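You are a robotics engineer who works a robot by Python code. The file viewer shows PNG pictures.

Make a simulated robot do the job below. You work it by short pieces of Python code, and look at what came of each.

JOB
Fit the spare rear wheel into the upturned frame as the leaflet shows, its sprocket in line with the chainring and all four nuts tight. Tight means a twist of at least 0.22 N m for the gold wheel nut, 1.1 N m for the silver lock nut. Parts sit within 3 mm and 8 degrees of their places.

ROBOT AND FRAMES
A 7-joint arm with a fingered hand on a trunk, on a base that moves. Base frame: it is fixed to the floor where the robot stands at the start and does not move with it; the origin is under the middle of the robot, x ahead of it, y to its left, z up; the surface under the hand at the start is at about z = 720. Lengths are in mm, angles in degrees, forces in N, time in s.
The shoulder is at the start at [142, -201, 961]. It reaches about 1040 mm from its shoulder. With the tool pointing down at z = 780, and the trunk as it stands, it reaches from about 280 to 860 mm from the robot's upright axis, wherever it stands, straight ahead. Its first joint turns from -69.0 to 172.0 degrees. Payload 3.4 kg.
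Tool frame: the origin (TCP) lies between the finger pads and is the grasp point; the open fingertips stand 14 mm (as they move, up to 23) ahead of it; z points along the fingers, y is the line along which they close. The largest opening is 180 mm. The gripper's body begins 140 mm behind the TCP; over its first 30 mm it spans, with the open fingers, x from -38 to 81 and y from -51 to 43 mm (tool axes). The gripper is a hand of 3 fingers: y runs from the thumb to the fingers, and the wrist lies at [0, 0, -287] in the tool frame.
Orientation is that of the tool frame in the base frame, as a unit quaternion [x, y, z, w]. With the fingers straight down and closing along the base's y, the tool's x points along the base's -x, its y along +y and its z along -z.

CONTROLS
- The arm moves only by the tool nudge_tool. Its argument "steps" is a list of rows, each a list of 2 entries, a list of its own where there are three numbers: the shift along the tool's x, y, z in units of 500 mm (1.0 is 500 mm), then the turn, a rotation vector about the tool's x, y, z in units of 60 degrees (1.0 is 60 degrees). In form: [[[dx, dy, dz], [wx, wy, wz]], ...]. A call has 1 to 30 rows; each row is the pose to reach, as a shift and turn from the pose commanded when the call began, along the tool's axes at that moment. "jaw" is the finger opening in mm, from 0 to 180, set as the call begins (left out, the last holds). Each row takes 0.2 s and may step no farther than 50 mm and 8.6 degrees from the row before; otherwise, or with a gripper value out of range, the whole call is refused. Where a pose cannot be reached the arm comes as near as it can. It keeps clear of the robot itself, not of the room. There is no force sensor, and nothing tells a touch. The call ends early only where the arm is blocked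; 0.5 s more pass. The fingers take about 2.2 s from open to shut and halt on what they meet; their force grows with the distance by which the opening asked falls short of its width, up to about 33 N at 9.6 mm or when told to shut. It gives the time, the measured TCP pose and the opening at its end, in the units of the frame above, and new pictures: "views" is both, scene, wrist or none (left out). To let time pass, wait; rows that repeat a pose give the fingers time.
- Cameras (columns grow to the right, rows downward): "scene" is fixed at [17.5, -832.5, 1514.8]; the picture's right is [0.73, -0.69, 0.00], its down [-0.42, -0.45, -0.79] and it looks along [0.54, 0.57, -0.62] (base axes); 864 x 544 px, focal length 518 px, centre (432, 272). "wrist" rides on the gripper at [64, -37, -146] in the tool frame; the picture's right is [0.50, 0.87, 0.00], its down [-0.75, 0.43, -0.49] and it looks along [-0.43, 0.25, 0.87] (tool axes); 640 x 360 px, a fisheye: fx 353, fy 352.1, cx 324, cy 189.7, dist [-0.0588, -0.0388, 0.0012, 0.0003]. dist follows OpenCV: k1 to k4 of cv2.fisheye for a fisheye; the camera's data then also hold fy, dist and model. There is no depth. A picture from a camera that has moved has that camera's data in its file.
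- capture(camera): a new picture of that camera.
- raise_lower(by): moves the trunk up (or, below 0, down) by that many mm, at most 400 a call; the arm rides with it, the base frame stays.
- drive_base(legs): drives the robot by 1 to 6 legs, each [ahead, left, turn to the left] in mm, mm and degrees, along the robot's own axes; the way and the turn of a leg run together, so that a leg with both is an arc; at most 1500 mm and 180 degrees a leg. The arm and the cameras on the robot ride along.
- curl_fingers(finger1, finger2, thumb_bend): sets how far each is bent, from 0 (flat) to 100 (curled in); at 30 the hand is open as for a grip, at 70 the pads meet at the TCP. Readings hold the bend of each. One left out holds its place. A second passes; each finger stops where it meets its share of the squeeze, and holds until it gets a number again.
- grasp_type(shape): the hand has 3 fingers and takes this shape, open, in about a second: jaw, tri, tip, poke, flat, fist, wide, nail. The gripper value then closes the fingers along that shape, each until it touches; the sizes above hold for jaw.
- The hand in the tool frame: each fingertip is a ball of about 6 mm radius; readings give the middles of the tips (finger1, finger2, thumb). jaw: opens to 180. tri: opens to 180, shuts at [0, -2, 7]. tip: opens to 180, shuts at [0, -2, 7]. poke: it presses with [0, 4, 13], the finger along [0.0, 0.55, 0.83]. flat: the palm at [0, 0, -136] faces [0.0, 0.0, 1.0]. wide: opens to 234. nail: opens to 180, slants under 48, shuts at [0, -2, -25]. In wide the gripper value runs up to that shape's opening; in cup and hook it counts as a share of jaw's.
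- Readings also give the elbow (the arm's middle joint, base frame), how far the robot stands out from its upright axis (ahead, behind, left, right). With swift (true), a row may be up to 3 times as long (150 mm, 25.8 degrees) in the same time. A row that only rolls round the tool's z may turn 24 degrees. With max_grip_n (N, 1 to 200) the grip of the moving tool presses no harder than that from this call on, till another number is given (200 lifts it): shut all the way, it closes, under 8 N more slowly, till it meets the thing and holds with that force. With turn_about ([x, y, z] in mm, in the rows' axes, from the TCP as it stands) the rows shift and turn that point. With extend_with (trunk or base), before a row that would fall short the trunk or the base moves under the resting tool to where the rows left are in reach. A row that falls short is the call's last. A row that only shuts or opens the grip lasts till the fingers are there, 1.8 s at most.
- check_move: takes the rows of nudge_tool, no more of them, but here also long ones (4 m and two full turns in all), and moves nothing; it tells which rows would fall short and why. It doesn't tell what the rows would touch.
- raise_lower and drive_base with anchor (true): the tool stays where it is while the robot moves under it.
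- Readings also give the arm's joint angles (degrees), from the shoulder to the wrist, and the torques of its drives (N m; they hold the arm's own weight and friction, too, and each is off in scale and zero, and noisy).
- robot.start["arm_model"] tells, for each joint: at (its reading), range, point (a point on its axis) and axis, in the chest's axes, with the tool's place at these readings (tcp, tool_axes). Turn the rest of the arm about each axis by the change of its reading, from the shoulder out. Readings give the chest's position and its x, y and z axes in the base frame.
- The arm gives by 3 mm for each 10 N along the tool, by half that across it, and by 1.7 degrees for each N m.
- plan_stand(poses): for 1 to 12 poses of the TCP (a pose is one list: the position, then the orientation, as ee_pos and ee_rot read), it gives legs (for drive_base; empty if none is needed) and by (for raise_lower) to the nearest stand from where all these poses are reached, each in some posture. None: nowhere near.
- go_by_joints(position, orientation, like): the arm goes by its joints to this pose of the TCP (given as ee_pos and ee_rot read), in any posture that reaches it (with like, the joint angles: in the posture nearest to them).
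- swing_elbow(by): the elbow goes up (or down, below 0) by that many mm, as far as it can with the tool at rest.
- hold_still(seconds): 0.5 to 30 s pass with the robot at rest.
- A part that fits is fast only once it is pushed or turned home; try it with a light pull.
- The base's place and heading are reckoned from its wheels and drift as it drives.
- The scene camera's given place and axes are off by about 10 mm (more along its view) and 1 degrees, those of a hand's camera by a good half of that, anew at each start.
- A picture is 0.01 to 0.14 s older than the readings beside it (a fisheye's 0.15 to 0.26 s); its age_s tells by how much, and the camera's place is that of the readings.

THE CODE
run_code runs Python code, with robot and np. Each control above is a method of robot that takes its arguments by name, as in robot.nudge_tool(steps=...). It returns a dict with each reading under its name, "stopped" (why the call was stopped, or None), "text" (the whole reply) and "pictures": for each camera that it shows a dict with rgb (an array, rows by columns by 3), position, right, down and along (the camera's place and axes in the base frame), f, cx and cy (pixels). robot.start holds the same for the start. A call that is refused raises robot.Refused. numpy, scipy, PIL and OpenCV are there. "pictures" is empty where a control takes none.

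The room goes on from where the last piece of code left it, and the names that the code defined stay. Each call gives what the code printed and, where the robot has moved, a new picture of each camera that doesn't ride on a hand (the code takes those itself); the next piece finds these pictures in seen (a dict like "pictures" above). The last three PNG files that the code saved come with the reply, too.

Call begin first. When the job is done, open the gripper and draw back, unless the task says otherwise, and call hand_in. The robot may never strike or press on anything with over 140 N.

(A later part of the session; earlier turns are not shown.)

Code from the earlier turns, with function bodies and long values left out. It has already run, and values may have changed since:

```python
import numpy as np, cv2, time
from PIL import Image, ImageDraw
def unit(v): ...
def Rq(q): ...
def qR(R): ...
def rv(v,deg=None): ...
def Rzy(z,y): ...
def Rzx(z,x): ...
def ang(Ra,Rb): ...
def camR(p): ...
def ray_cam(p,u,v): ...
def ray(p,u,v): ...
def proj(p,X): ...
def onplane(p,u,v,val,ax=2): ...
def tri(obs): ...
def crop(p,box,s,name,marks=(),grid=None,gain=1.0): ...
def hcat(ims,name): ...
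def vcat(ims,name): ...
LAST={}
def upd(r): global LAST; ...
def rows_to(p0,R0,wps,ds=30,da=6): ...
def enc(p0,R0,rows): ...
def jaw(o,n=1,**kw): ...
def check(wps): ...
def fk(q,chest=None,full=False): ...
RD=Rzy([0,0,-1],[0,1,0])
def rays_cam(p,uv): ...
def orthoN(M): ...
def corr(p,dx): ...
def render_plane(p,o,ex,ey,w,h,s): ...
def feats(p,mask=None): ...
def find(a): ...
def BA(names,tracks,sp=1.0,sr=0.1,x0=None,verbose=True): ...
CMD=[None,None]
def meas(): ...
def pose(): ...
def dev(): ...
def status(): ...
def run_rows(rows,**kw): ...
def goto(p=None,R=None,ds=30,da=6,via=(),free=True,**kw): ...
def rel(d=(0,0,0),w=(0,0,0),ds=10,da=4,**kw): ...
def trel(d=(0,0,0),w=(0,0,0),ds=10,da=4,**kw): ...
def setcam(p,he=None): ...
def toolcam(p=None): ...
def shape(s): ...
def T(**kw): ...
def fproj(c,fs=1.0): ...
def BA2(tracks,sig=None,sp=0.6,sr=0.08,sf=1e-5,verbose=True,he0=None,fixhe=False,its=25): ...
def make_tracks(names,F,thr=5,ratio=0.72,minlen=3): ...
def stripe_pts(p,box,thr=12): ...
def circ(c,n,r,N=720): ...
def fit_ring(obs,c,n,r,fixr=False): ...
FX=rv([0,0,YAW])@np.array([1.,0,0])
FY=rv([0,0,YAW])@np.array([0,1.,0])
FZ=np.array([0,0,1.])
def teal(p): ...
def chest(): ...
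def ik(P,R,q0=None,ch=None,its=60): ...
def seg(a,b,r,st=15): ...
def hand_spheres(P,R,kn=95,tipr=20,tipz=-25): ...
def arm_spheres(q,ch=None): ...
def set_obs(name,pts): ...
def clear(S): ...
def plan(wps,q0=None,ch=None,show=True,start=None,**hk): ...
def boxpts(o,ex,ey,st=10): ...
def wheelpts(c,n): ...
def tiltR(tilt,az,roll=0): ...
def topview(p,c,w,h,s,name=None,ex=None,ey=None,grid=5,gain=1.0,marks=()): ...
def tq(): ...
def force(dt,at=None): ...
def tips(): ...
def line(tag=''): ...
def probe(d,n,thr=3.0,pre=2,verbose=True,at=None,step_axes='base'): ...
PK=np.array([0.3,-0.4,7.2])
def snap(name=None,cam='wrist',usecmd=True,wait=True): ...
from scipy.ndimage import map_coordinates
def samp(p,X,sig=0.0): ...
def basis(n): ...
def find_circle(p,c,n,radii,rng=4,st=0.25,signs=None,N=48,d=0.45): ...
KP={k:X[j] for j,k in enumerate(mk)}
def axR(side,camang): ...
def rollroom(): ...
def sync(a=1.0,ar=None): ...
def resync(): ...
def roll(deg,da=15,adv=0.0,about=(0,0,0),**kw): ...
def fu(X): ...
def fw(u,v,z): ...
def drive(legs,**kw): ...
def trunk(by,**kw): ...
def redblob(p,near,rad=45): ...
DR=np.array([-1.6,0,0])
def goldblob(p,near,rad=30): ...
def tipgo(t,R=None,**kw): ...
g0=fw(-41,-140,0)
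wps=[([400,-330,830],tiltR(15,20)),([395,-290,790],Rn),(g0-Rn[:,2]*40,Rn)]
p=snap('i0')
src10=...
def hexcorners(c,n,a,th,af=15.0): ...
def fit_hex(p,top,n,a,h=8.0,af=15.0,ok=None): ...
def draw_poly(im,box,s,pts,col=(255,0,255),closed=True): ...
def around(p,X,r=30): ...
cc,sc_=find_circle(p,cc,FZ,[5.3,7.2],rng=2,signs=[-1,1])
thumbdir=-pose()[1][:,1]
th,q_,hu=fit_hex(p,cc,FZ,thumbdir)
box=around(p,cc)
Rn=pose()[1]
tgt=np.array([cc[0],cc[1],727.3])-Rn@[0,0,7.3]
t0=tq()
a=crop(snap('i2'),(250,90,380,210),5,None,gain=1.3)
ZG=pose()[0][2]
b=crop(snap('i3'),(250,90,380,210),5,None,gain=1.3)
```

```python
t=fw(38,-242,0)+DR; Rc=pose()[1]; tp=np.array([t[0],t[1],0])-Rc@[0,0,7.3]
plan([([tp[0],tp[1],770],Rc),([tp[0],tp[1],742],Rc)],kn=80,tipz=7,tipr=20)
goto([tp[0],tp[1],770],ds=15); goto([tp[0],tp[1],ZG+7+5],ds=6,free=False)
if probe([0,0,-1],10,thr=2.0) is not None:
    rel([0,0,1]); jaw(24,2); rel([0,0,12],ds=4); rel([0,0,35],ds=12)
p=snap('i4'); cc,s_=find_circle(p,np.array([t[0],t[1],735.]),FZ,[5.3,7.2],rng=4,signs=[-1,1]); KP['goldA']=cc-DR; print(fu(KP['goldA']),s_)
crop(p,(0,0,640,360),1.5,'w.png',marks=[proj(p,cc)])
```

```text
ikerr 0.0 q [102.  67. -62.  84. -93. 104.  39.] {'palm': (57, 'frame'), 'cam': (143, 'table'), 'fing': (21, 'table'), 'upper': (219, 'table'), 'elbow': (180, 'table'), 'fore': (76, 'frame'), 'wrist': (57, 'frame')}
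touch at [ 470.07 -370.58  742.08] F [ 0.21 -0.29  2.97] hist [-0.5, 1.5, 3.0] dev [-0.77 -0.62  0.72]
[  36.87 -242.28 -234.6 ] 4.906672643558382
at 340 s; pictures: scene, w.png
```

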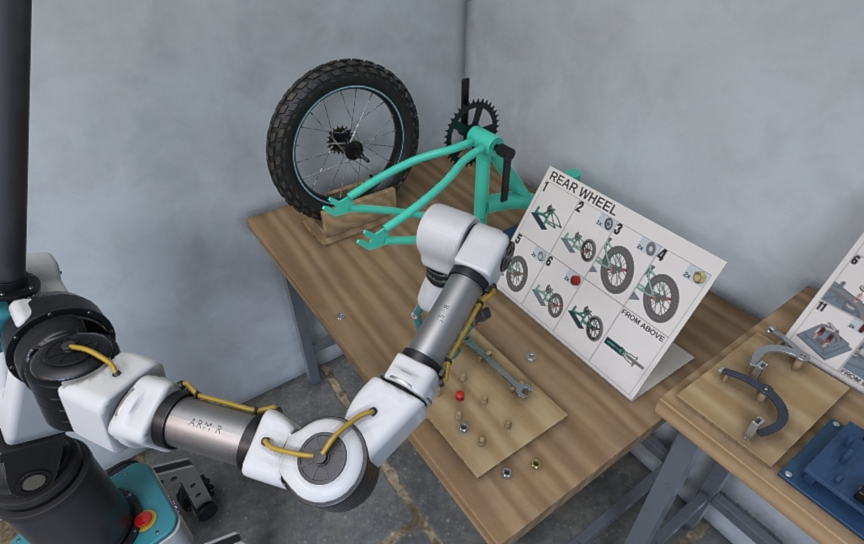

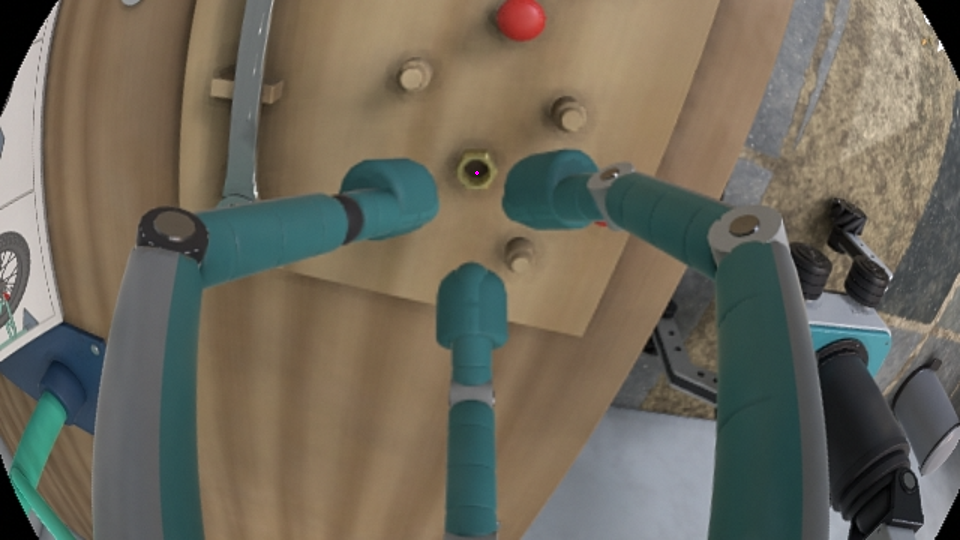

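```python
rel([0,-10,30],ds=15); shape('poke'); jaw(0,1)
Rp=tiltR(32,-9); wA=KP['washerA']+DR
wps=[(fw(-30,-220,-160)-Rp@PK,Rp),(fw(-60,30,-215)-Rp@PK,Rp)]
plan(wps+[(wA+[0,0,6]-Rp@PK,Rp),(fw(-46,-142,-242)-Rp@PK,Rp)],kn=90,tipz=-46,tipr=10); print(check(wps))
goto(*wps[-1],via=wps[:-1],ds=20,da=5); status(); p=snap('j0')
cc,s_=find_circle(p,np.array([wA[0],wA[1],722.3]),FZ,[5.25,10],rng=4); print(fu(cc),s_)
hcat([crop(p,(220,40,400,200),4,None,marks=[proj(p,cc)]),topview(p,cc,40,40,16)],'w.png')
```

```text
ikerr 0.0 q [  99.   80.  -65.  135. -113.   84.   63.] {'palm': (81, 'frame'), 'cam': (80, 'frame'), 'fing': (31, 'table'), 'upper': (151, 'table'), 'elbow': (110, 'table'), 'fore': (95, 'frame'), 'wrist': (87, 'frame')}
every row is in reach
fingertips at the last pose, as now bent (base frame): [[379.0, -94.0, 794.0], [383.0, -67.0, 794.0], [416.0, -86.0, 753.0]]
t 348.1 pos [413.1 -84.6 760. ] z [ 0.52 -0.09 -0.85] y [-0.84  0.13 -0.53] dev [ 1.04  0.67 -0.37] [-0.07 -0.01 -0.12] open 0.1 q [112.0, 44.7, -72.9, 131.3, -114.1, 104.3, 88.4] elbow [264.8, -415.6, 959.7]
[ -41.49   30.43 -247.3 ] 4.099651857621447
at 349 s; pictures: scene, w.png
```

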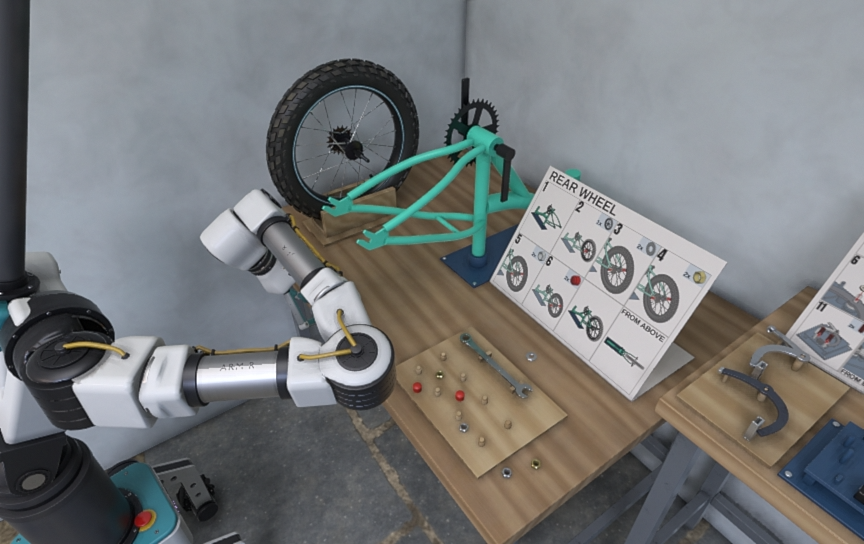

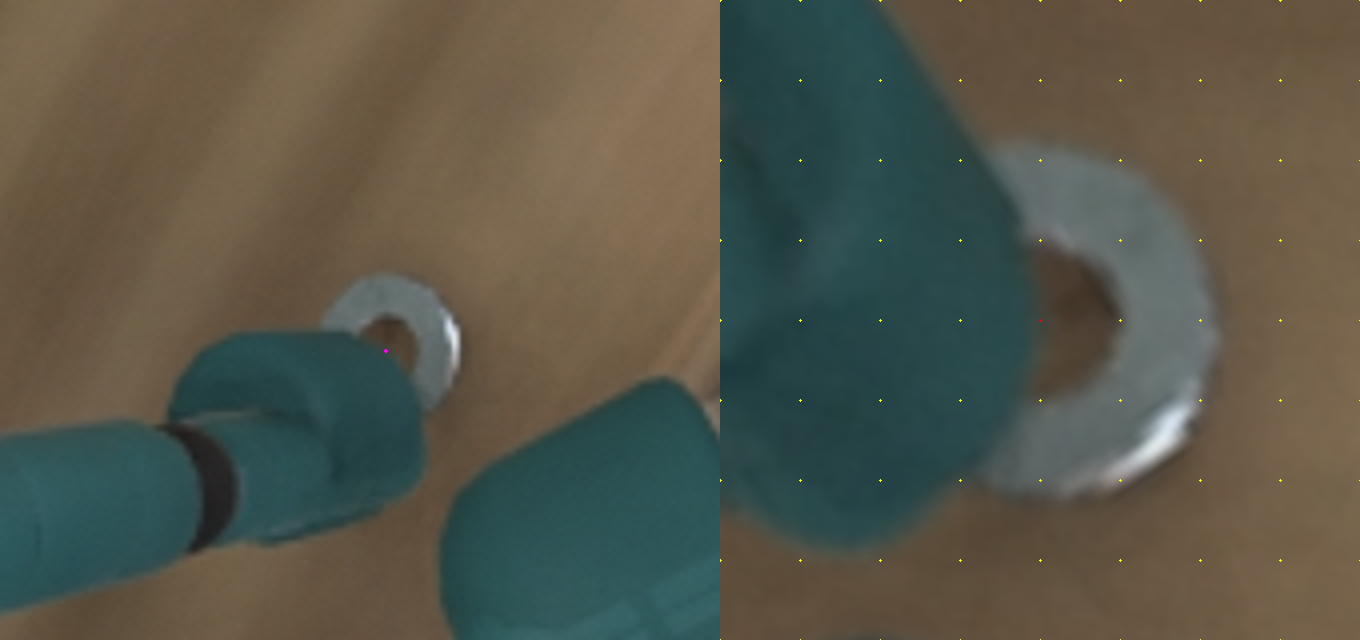

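```python
tipgo([cc[0],cc[1],735],ds=6); probe([0,0,-1],12,thr=2.2); print(CMD[0]+CMD[1]@PK)
ims=[crop(snap(),(270,100,370,190),4,None)]
d=fw(-46,-143,0)-cc; d[2]=0
for f in (0.1,0.3):
    rel(d*f,ds=3); ims.append(crop(snap(),(270,100,370,190),4,None)); print(dev()[0],tq())
hcat(ims,'w.png')
```

```text
touch at [430.08 -87.83 732.89] F [-0.28 -0.37  4.61] hist [0.6, 0.2, -0.8, -0.2, 1.8, 4.6] dev [ 0.62 -1.07  0.31]
[434.14 -88.79 727.  ]
[-0.83 -0.29  2.21] [15.47 -0.09  6.66 -1.58  0.93  0.15  0.06]
[ 0.44  1.04 -0.39] [14.38  0.12  7.71 -1.24  0.48 -0.06  0.06]
at 361 s; pictures: scene, w.png
```

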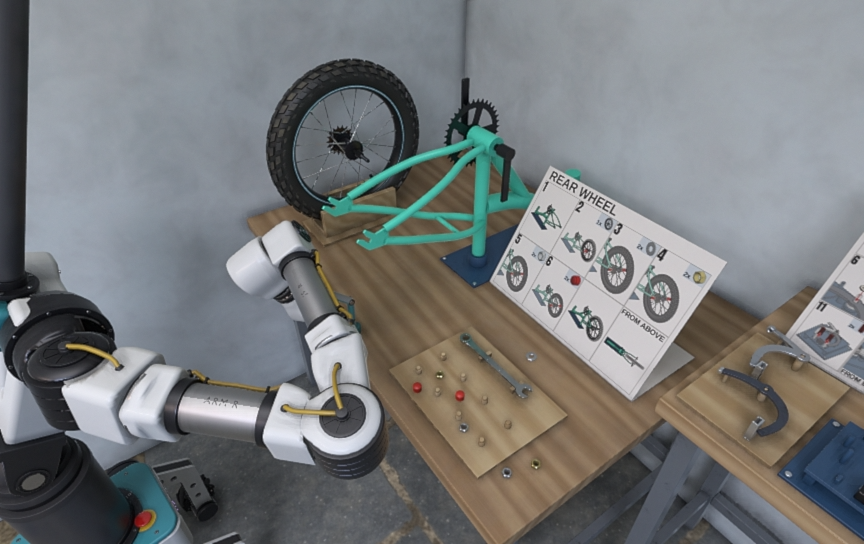

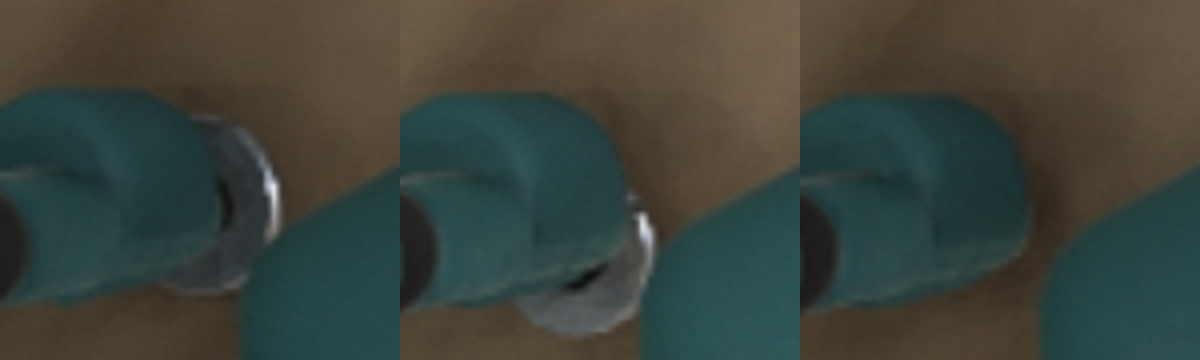

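```python
rel([0,0,25],ds=6); rel(-FX*15+FY*20,ds=10); p=snap('j1'); crop(p,(0,0,640,360),2,'w.png',grid=20)
```

```text
at 364 s; pictures: scene, w.png
```

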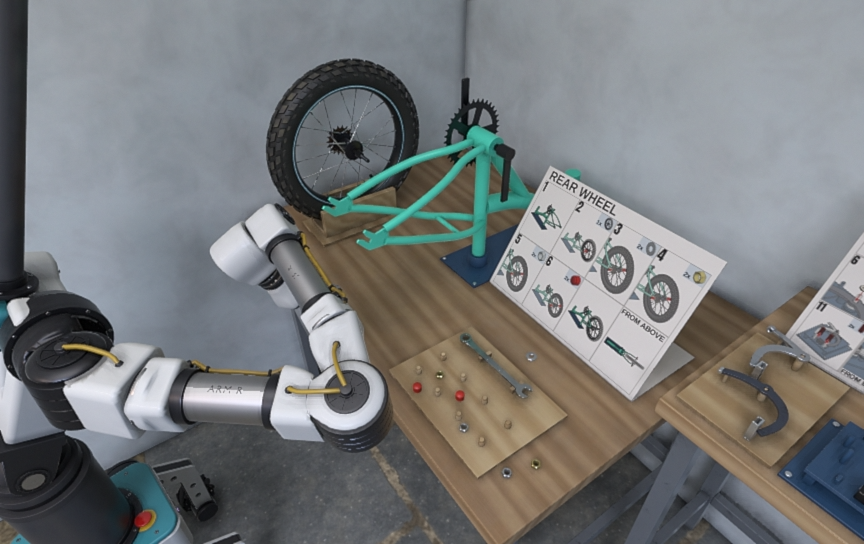

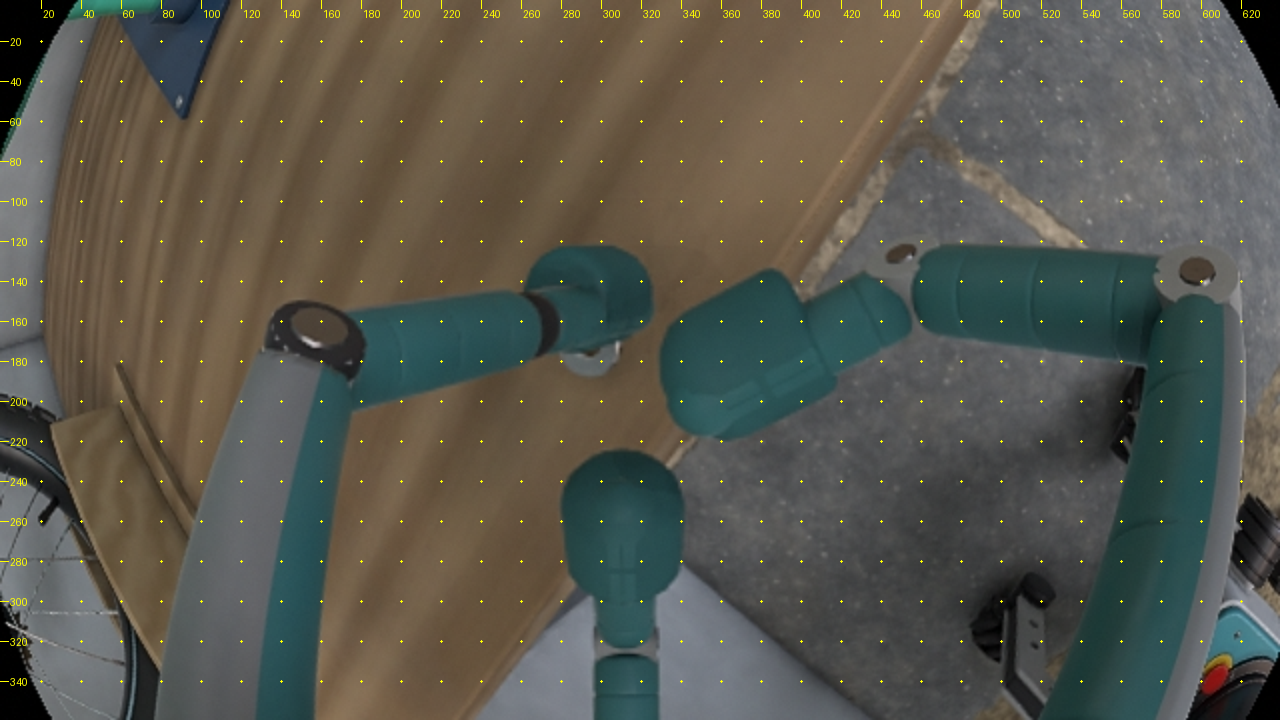

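```python
w0=onplane(p,295,172,722.3); print(fu(w0))
tipgo(w0+[0,0,25]+FY*22-FX*8,ds=10); p=snap('j2')
cc,s_=find_circle(p,w0,FZ,[5.25,11],rng=5); print(fu(cc),s_)
hcat([crop(p,(260,50,400,190),4.5,None,marks=[proj(p,cc)]),topview(p,cc,40,40,16)],'w.png')
```

```text
[ -44.5     9.99 -247.3 ]
[ -42.89    9.98 -247.3 ] 7.313137736974856
at 366 s; pictures: scene, w.png
```

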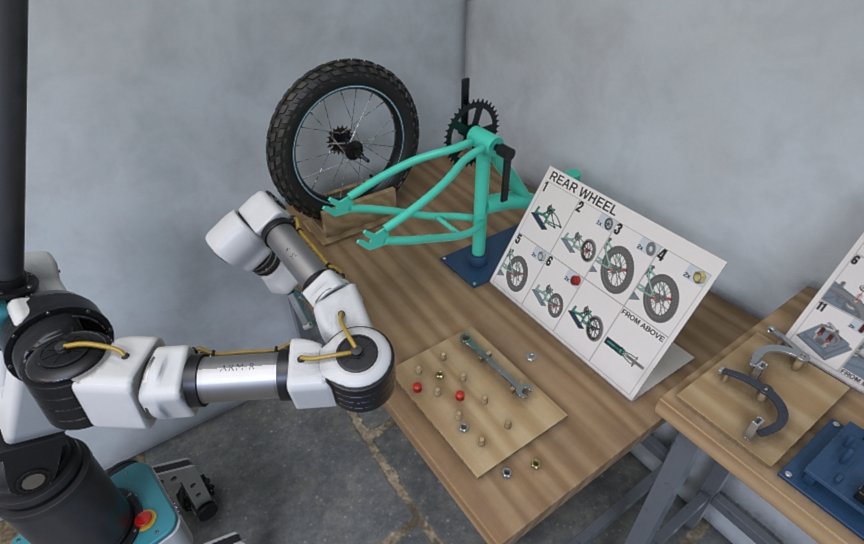

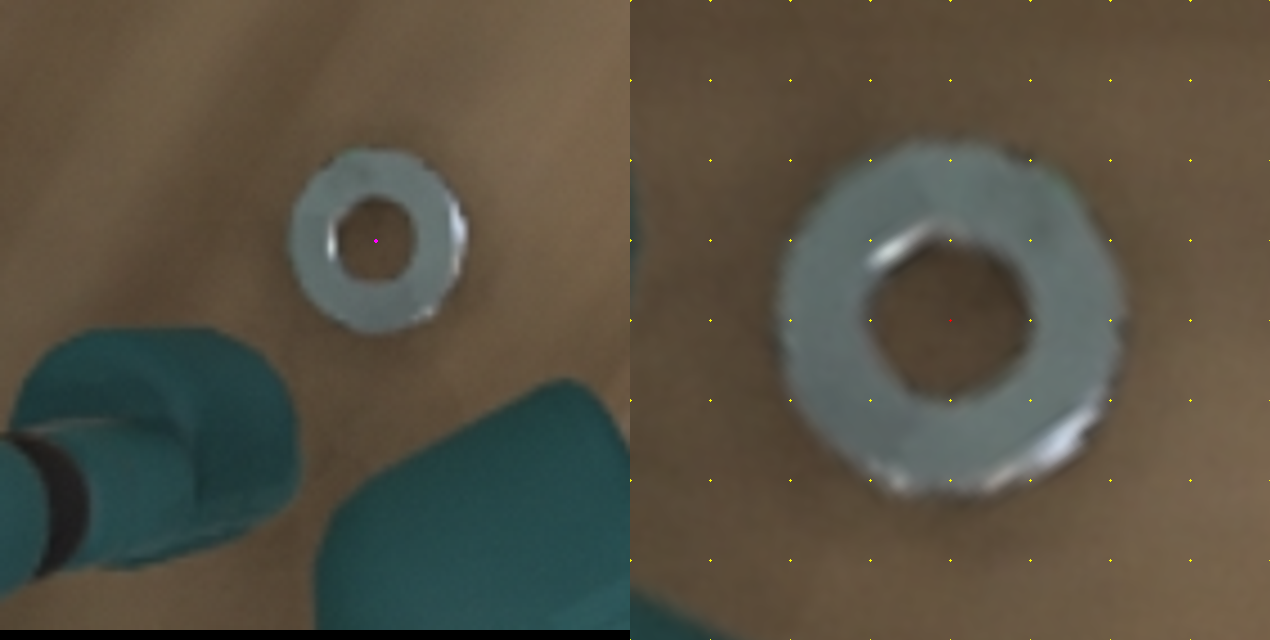

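```python
WT=fw(-46,-143,0); WT[2]=722.3; wsh=cc.copy(); d=unit(WT-wsh); st=wsh-d*21
tipgo([st[0],st[1],733],ds=6); probe([0,0,-0.75],14,thr=2.0); zt=(CMD[0]+CMD[1]@PK)[2]; print(zt)
rel([0,0,1.2]); zt+=1.2; t0=tq()
rel(d*26,ds=2.5); print(force(tq()-t0)); a=crop(snap(),(280,80,400,200),4,None)
rel(-d*5,ds=5); p=snap(); ex=wsh+d*20; wsh,s_=find_circle(p,ex,FZ,[5.25,11],rng=8,st=.4); print(fu(wsh),fu(ex),s_)
hcat([a,crop(p,(280,80,400,200),4,None,marks=[proj(p,wsh)])],'w.png')
```

```text
touch at [429.19 -87.14 729.89] F [-0.46 -0.06  3.27] hist [0.0, -0.4, 0.1, 0.4, 1.0, -0.8, 0.5, -1.6, 0.7, 3.3] dev [ 0.41 -0.16  2.31]
724.0
[-0.96 -0.41  0.94]
[ -41.28  -10.28 -247.3 ] [ -43.3   -10.01 -247.3 ] 7.17080846741532
at 378 s; pictures: scene, w.png
```

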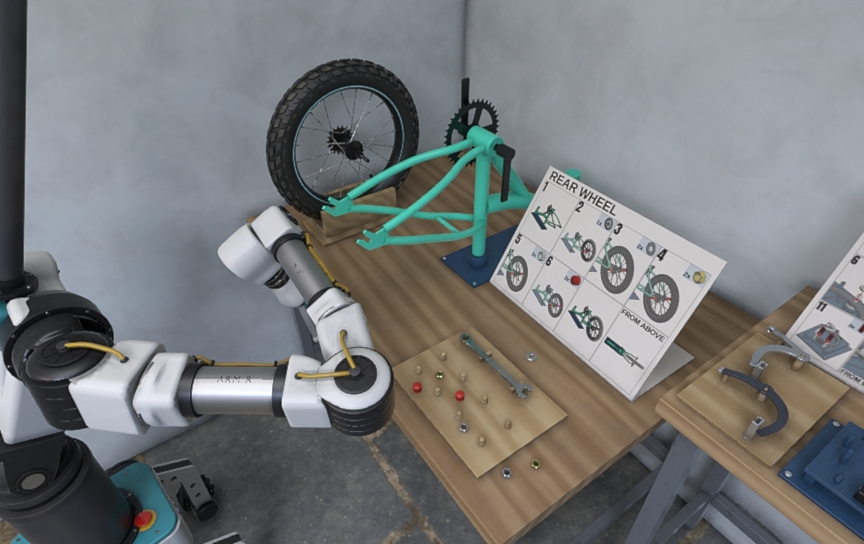

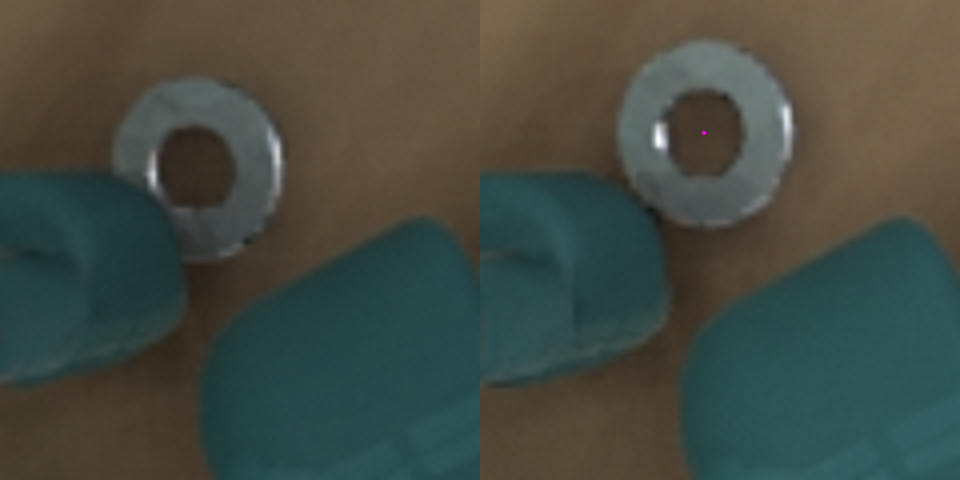

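```python
ims=[]
for i in range(10):
    dist=np.linalg.norm(WT-wsh)
    if dist<4: break
    d=unit(WT-wsh); stp=min(20,dist); st=wsh-d*20; st[2]=zt+0.3
    tipgo(st,ds=4); r=tipgo(st+d*(4.7+stp),ds=3); rel(-d*5,ds=5); p=snap(); ex=wsh+d*stp
    wsh,s_=find_circle(p,ex,FZ,[5.25,11],rng=8,st=.4); print(fu(wsh),fu(ex)-fu(wsh),round(s_,1),dev()[0])
    ims.append(crop(p,(290,75,390,165),3.5,None,marks=[proj(p,wsh)]))
    if np.linalg.norm(wsh-ex)>6.5 or s_<4.5 or r.get('bad'): break
vcat([hcat(ims[:5],None)]+([hcat(ims[5:],None)] if len(ims)>5 else []),'w.png')
```

```text
[ -40.28  -30.24 -247.3 ] [-1.72 -0.03  0.  ] 7.0 [-0.12 -1.38  1.21]
[ -39.39  -49.99 -247.3 ] [-1.9  -0.23  0.  ] 7.0 [-1.01 -1.5   1.21]
[ -38.86  -69.86 -247.3 ] [-1.95 -0.08  0.  ] 7.0 [-1.22 -1.04  0.81]
[ -40.25  -89.59 -247.3 ] [-0.56 -0.18  0.  ] 6.8 [-0.27 -0.22 -0.29]
[ -41.22 -110.18 -247.3 ] [-1.17  0.71  0.  ] 7.1 [-0.24 -0.92  1.11]
[ -43.02 -129.89 -247.3 ] [-1.08 -0.09  0.  ] 6.9 [-0.19 -1.2   1.81]
[ -46.6  -142.79 -247.3 ] [ 0.6  -0.21  0.  ] 7.1 [-0.06 -2.08 -0.49]
at 407 s; pictures: scene, w.png
```

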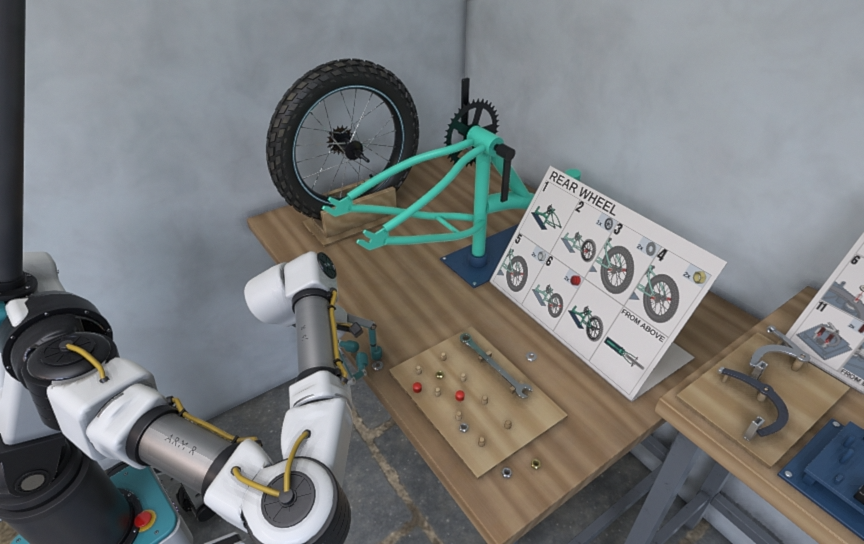

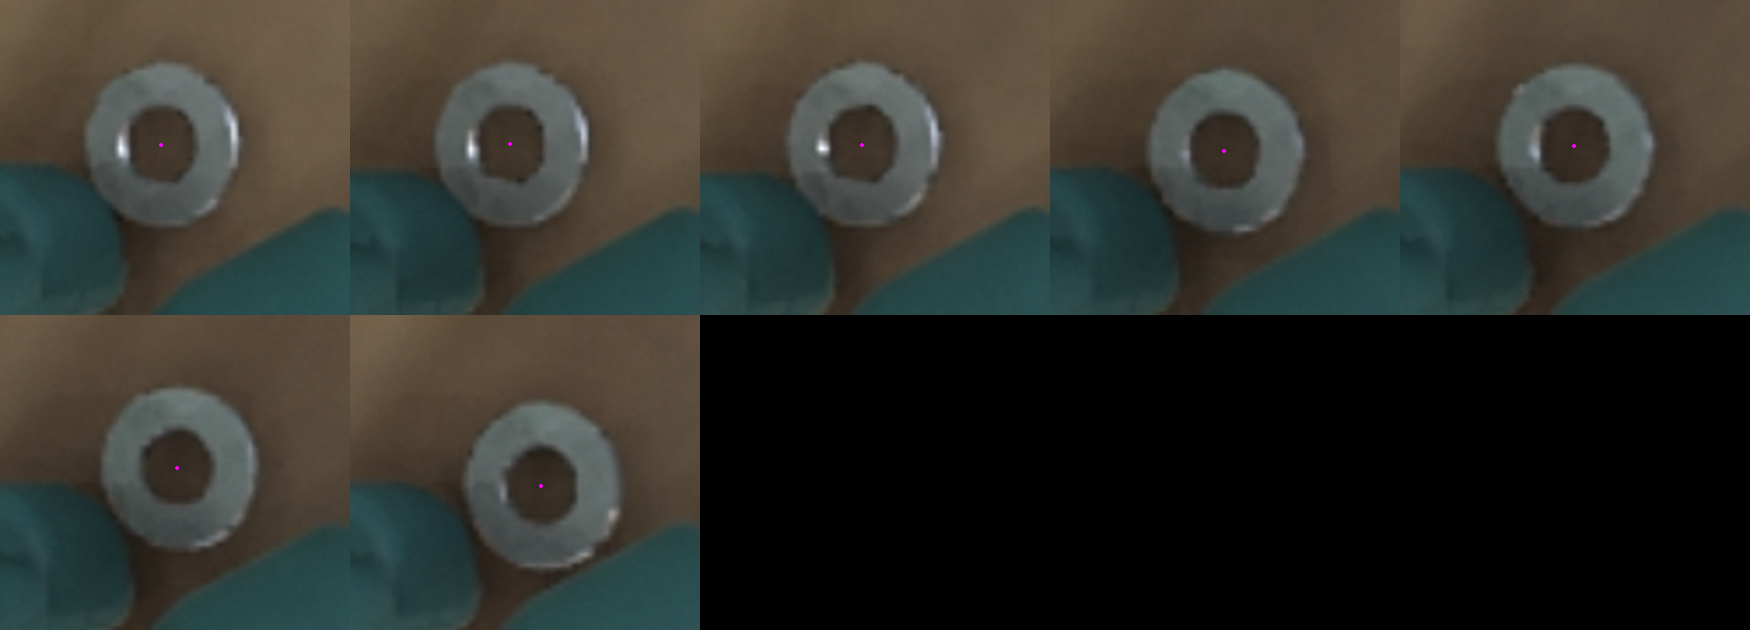

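```python
rel([0,0,25],ds=6); rel([0,-30,50],ds=15); shape('nail'); jaw(32,2)
Rn=rv([0,0,81])@RD
wps=[([398,-300,770],Rn),([wsh[0],wsh[1],740],Rn)]
plan(wps+[([wsh[0],wsh[1],700],Rn)],kn=95,tipz=-25,tipr=22)
goto(*wps[-1],via=wps[:-1],ds=15,da=5); p=snap('k0'); status()
cc,s_=find_circle(p,wsh,FZ,[5.25,11],rng=4); print(fu(cc),s_)
goto([cc[0],cc[1],716],Rn,ds=6,free=False); a=crop(snap('k1'),(220,80,420,260),3.5,None)
probe([0,0,-1],22,thr=2.5); line()
hcat([a,crop(snap('k2'),(220,80,420,260),3.5,None)],'w.png')
```

```text
ikerr 0.0 q [105.  67. -74. 106. -92.  98.  47.] {'palm': (27, 'frame'), 'cam': (106, 'table'), 'fing': (-5, 'table'), 'upper': (223, 'table'), 'elbow': (185, 'table'), 'fore': (25, 'frame'), 'wrist': (16, 'frame')}
t 417.2 pos [ 404.2 -260.2  739.8] z [-0.  0. -1.] y [-0.99  0.16  0.  ] dev [ 0.88 -0.62 -0.18] [ 0.17  0.07 -0.04] open 31.3 q [110.9, 66.5, -74.4, 106.1, -88.3, 102.0, 48.6] elbow [150.5, -505.0, 957.2]
[ -45.82 -142.93 -247.3 ] 9.174227655998896
touch at [ 403.78 -259.53  701.  ] F [-0.51  0.31  3.2 ] hist [-1.0, 0.2, 0.4, -0.4, 0.2, 0.1, 0.4, -0.1, -0.4, 0.0, -0.2, 1.6, 3.2] dev [-0.58 -0.87  1.5 ]
 cmd [ 403.78 -259.53  701.  ] dev [-0.58 -0.87  1.5 ] tq [13.91  1.67  8.42 -0.48  0.64 -0.15  0.11] tips [ 19.2  10.9 -24.5 -18.3  11.2 -23.8  -1.  -23.1 -25.5] o 31.8
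at 428 s; pictures: scene, w.png
```

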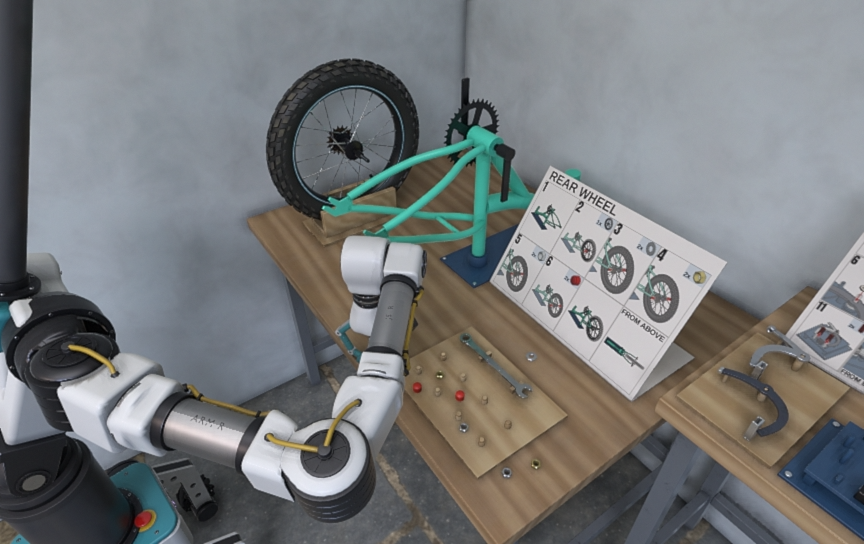

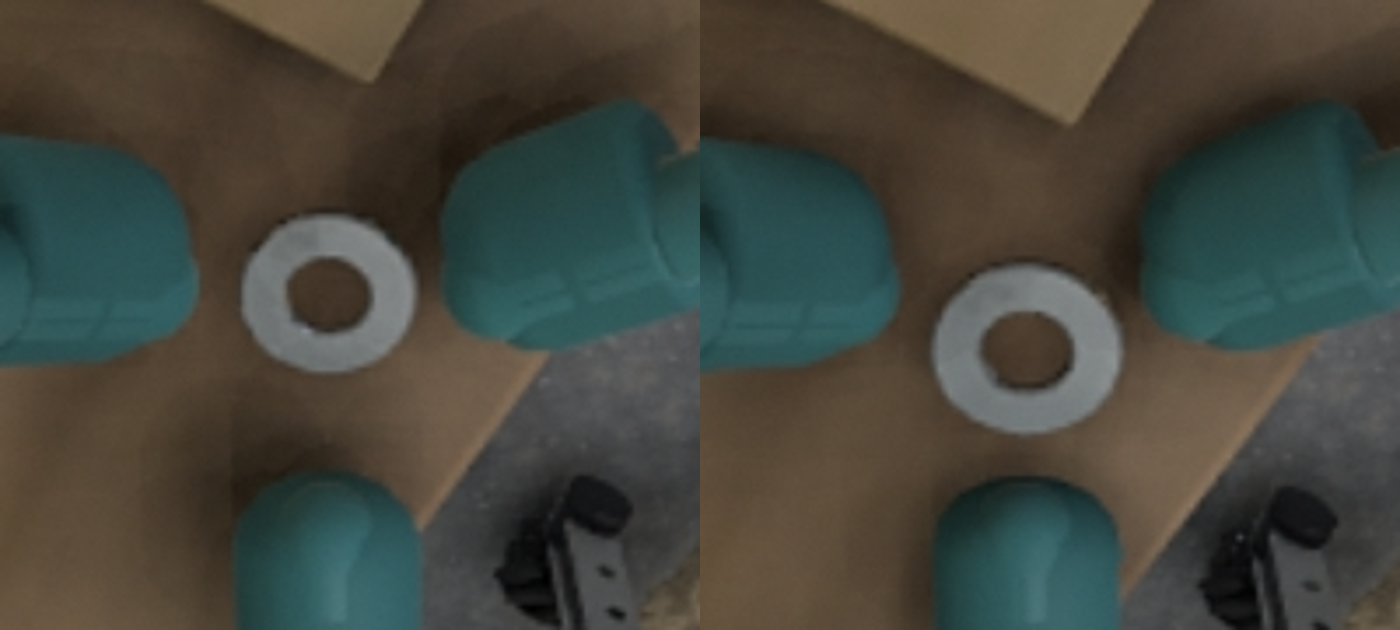

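```python
jaw(0,1,max_grip_n=5); line(); a=crop(snap('k3'),(240,110,390,250),4.5,None); line(); ZG=pose()[0][2]
rel([0,0,24],ds=8); line(); b=crop(snap('k4'),(240,110,390,250),4.5,None); hcat([a,b],'w.png')
```

```text
cmd [ 403.78 -259.53  701.  ] dev [-0.68 -0.97  1.2 ] tq [14.48  1.43  8.7  -0.24  0.71 -0.12  0.13] tips [ 13.5   7.2 -25.7 -13.1   6.4 -25.3   0.5 -12.1 -26.3] o 16.6
 cmd [ 403.78 -259.53  701.  ] dev [-0.78 -0.97  1.2 ] tq [14.74  1.13  8.86 -0.66  0.84 -0.1   0.06] tips [ 13.5   7.2 -25.7 -13.1   6.4 -25.3   0.5 -12.1 -26.3] o 16.5
 cmd [ 403.78 -259.53  725.  ] dev [ 0.02 -0.37  0.1 ] tq [16.1   0.45  9.83 -0.53  1.18  0.    0.04] tips [ 13.5   7.2 -25.7 -13.1   6.4 -25.3  -0.2 -12.7 -26.3] o 16.4
at 431 s; pictures: scene, w.png
```

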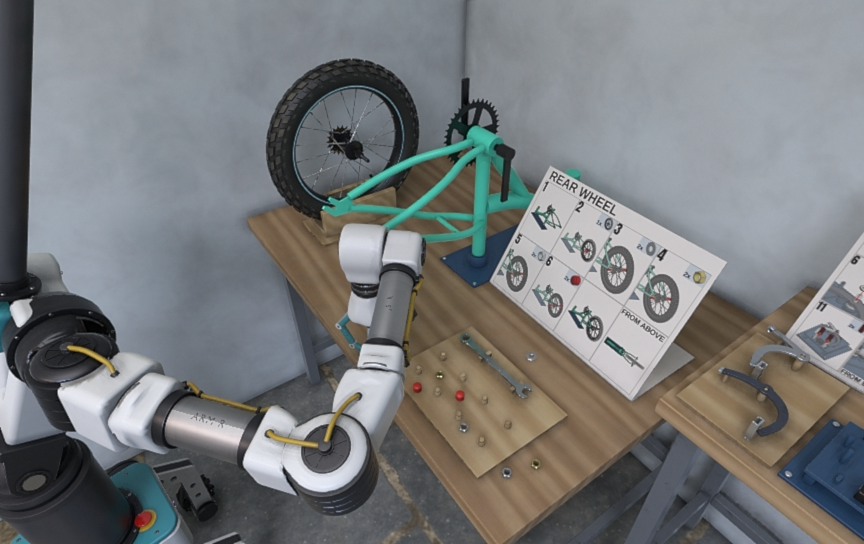

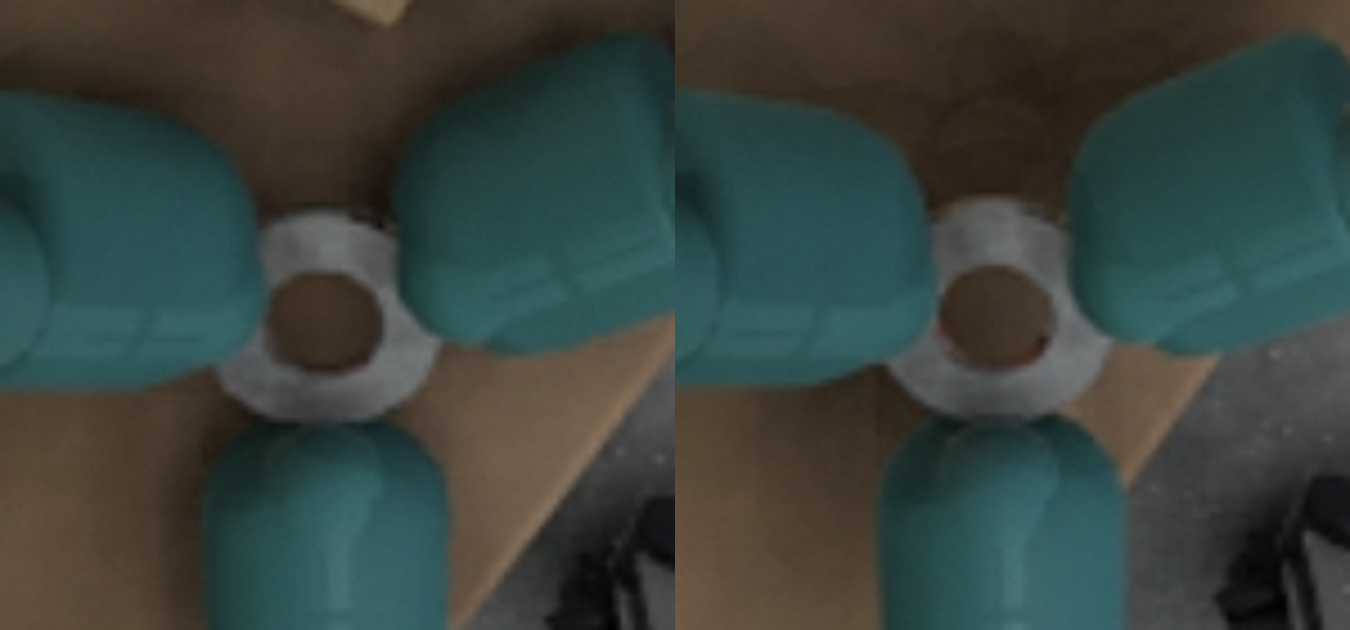

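```python
t=fw(210,-228,0)+DR; Rn=rv([0,0,81-25])@RD
wps=[([400,-300,765],pose()[1]),([450,-370,775],Rn),([t[0],t[1],770],Rn)]
plan(wps,kn=95,tipz=-25,tipr=15); plan(wps+[([t[0],t[1],703],Rn)],kn=95,tipz=-25,tipr=15); print(check(wps+[([t[0],t[1],700],Rn)]))
```

```text
ikerr 0.1 q [ 119.   38.  -76.   33. -102.  102.   28.] {'palm': (46, 'frame'), 'cam': (141, 'frame'), 'fing': (39, 'table'), 'upper': (178, 'frame'), 'elbow': (159, 'frame'), 'fore': (55, 'frame'), 'wrist': (41, 'frame')}
ikerr 0.1 q [ 113.   40.  -76.   36. -101.   97.   29.] {'palm': (46, 'frame'), 'cam': (109, 'table'), 'fing': (-3, 'table'), 'upper': (178, 'frame'), 'elbow': (136, 'table'), 'fore': (55, 'frame'), 'wrist': (41, 'frame')}
every row is in reach
fingertips at the last pose, as now bent (base frame): [[629.0, -389.0, 725.0], [644.0, -367.0, 725.0], [653.0, -389.0, 726.0]]
at 431 s; pictures: scene
```

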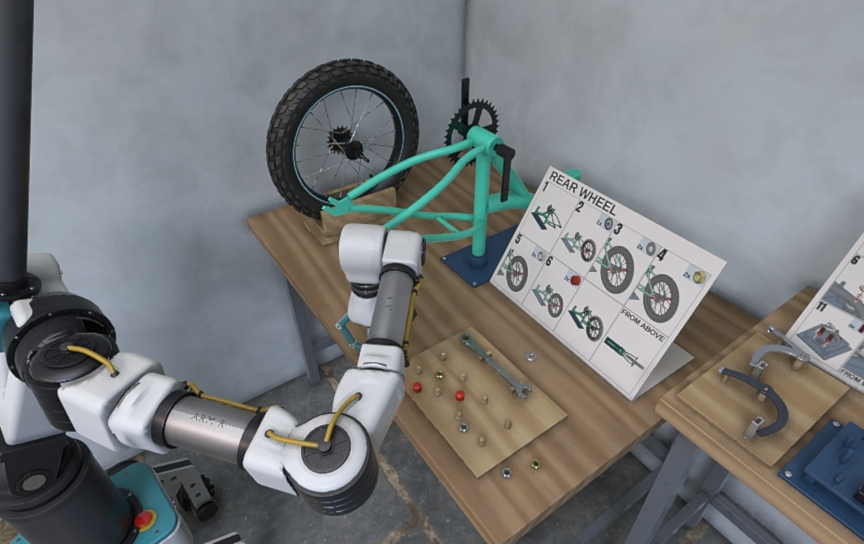

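```python
goto(*wps[-1],via=wps[:-1],ds=15,da=4); status(); a=crop(snap('k5'),(0,0,640,360),1.4,None)
goto([t[0],t[1],712],ds=8,free=False)
if probe([0,0,-1],16,thr=2.0) is not None:
    rel([0,0,1]); jaw(32,2); rel([0,0,12],ds=4); rel([0,0,30],ds=12)
p=snap('k6'); cc,s_=find_circle(p,np.array([t[0],t[1],722.3]),FZ,[5.25,11],rng=5); KP['washerA']=cc-DR; print(fu(KP['washerA']),s_)
cc2,s_=find_circle(p,fw(220,-303,-247.3)+DR,FZ,[5.25,11],rng=6); KP['washerB']=cc2-DR; print(fu(KP['washerB']),s_)
hcat([a,crop(p,(0,0,640,360),1.4,None,marks=[proj(p,cc),proj(p,cc2)])],'w.png')
```

```text
t 436.2 pos [ 642.8 -383.   770. ] z [-0. -0. -1.] y [-0.83  0.56  0.  ] dev [ 0.38 -0.67  0.  ] [-0.03  0.05  0.03] open 16.8 q [118.8, 38.8, -76.1, 34.4, -102.2, 101.9, 28.5] elbow [287.1, -375.0, 994.8]
touch at [ 642.3  -382.11  700.  ] F [ 0.31 -0.44  4.33] hist [-0.2, -0.7, 0.7, 0.6, 0.2, 0.5, 0.1, 0.9, 1.2, 4.3] dev [0.2  0.61 1.6 ]
[ 210.21 -228.63 -247.3 ] 7.6413187863728735
[ 224.04 -304.16 -247.3 ] 3.038803130806284
at 451 s; pictures: scene, w.png
```

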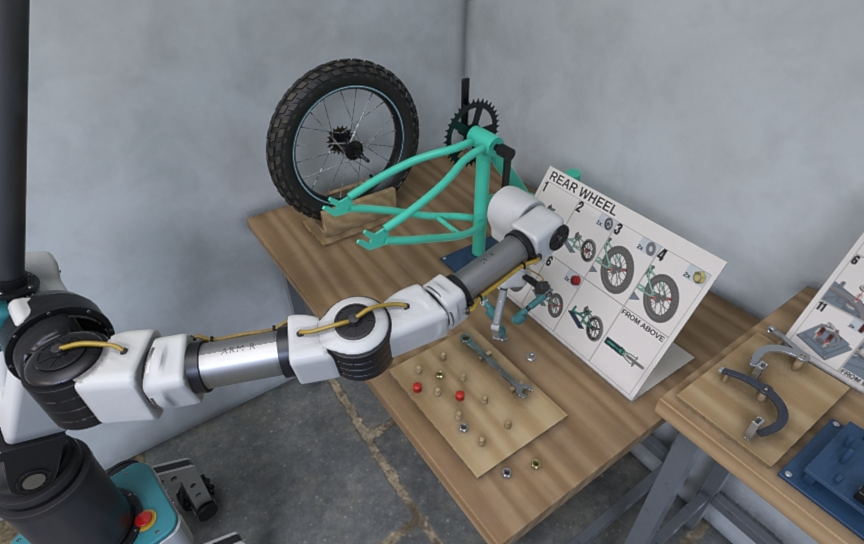

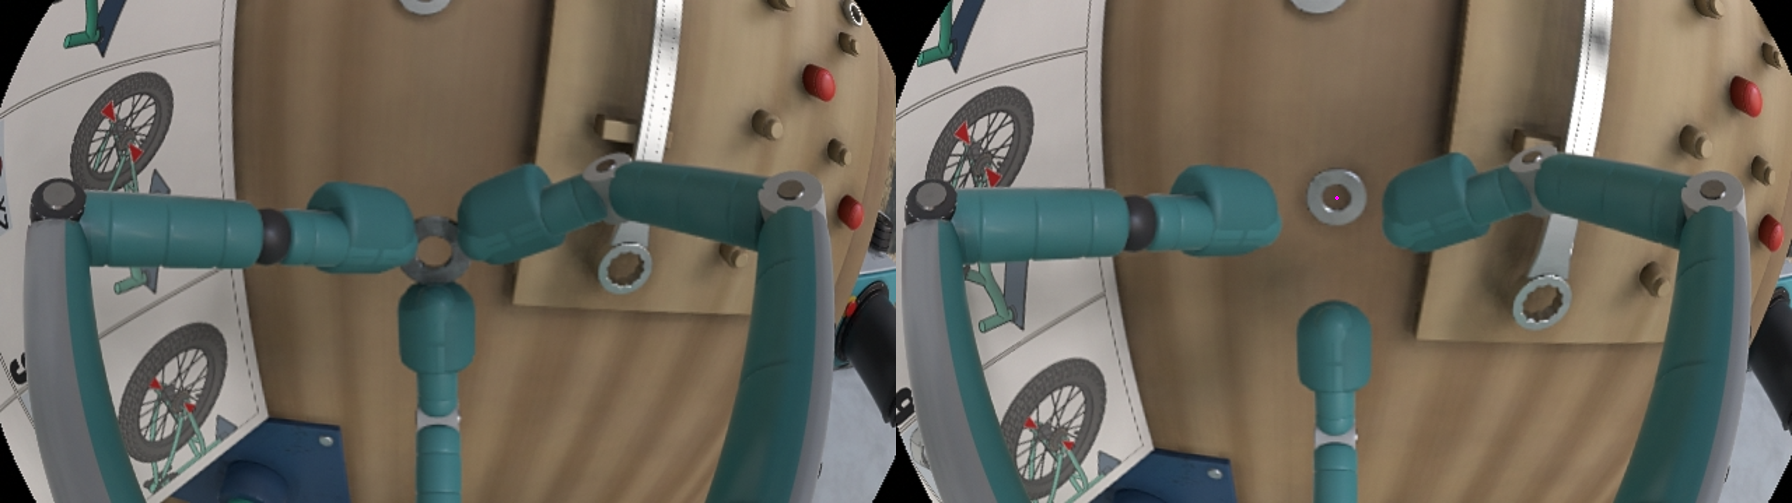

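```python
rel([0,0,40],ds=15)
wps=[([520,-450,850],pose()[1]),([380,-450,950],rv([0,0,20])@RD)]
plan(wps); goto(*wps[-1],via=wps[:-1]); shape('jaw'); jaw(120,1); status()
TR=[]
def rec():
    c,R=chest(); b=LAST['robot x, y, heading']; Rb=rv([0,0,b[2]]); TR.append((LAST['trunk travel left (down, up)'][1],Rb.T@(c-[b[0],b[1],0]),Rb.T@R)); print(TR[-1][0],TR[-1][1],TR[-1][2][:,0],LAST['stands out'])
rec()
for i in range(3):
    trunk(130); rec(); status()
```

```text
ikerr 21.7 q [ 163.   74. -111.   81.  -80.  114.   77.] {'palm': (126, 'frame'), 'cam': (170, 'leaflet'), 'fing': (73, 'leaflet'), 'upper': (205, 'frame'), 'elbow': (181, 'table'), 'fore': (132, 'frame'), 'wrist': (86, 'frame')}
time_s: 455.3
ee_pos: [383.5, -449.8, 948.9]
ee_rot: [-0.181, 0.984, -0.002, 0.003]
opening: 32.2
shape: nail
bend: [68.0, 68.0, 48.0]
fingertips: [[19.4, 10.8, -25.8], [-20.0, 11.0, -24.6], [0.1, -23.3, -23.9]]
joint angles: [169.7, 70.8, -119.3, 79.9, -78.0, 115.8, 76.3]
joint torques: [11.36, -16.0, 8.29, -2.88, 0.95, -0.12, 0.09]
elbow: [68.0, -515.5, 1080.1]
out of reach, approached as far as the arm can: row 13 (row 13: joint 1, 6 at its end (1 is at the shoulder); short by 4.0 mm and 1.0 degrees)
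joints allow a turn about the tool's z of: [90.0, -240.0]
trunk travel left (down, up): [-75.0, 467.0]
robot x, y, heading: [-173.0, 37.2, -0.2]
stands out: [620.0, 286.0, 257.0, 635.0]
chest position: [-46.2, 32.4, 968.9]
chest axes: [[0.9104, 0.0014, -0.4137], [0.0013, 1.0, 0.0062], [0.4137, -0.0062, 0.9104]]
t 458.0 pos [ 384.9 -449.7  948.1] z [ 0.  0. -1.] y [-0.36  0.93  0.  ] dev [ 1.4  0.1 -0.8] [0.16 0.38 0.13] open 120.4 q [169.6, 70.7, -119.4, 79.7, -77.9, 115.8, 76.2] elbow [68.0, -515.5, 1080.1]
467.0 [128.72  -4.25 969.4 ] [ 0.91  0.   -0.42] [618.0, 285.0, 257.0, 635.0]
trunk [-205.0, 337.0] [-113.5, 32.0, 1098.3] None
337.0 [  59.62   -4.89 1098.4 ] [ 0.98  0.   -0.19] [617.0, 286.0, 257.0, 622.0]
t 460.8 pos [ 382.1 -449.7 1077.2] z [ 0.01 -0.   -1.  ] y [-0.36  0.93 -0.  ] dev [-0.47 -0.67 -0.32] [-0.   -0.08  0.09] open 120.8 q [139.2, 63.9, -103.9, 67.6, -82.8, 115.2, 72.3] elbow [61.3, -496.7, 1214.5]
trunk [-335.0, 207.0] [-154.7, 32.7, 1227.1] None
207.0 [  18.32   -4.54 1227.1 ] [ 1.    0.   -0.05] [618.0, 287.0, 257.0, 608.0]
t 463.4 pos [ 383.9 -450.7 1207. ] z [ 0.01 -0.   -1.  ] y [-0.36  0.93 -0.  ] dev [ 0.04 -0.56  0.51] [-0.02 -0.07  0.1 ] open 120.8 q [124.2, 58.3, -96.8, 58.1, -86.9, 115.2, 68.5] elbow [59.2, -472.9, 1342.4]
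trunk [-465.0, 77.0] [-168.8, 30.7, 1357.2] None
77.0 [   4.32   -6.58 1357.2 ] [ 1.    0.   -0.01] [618.0, 287.0, 257.0, 604.0]
t 466.3 pos [ 383.3 -451.1 1336.1] z [ 0.01  0.   -1.  ] y [-0.36  0.93 -0.  ] dev [-0.35 -0.95  0.14] [0.01 0.   0.07] open 120.8 q [119.9, 56.4, -94.9, 54.9, -88.3, 115.2, 67.2] elbow [56.4, -464.4, 1474.0]
at 466 s; pictures: scene
```

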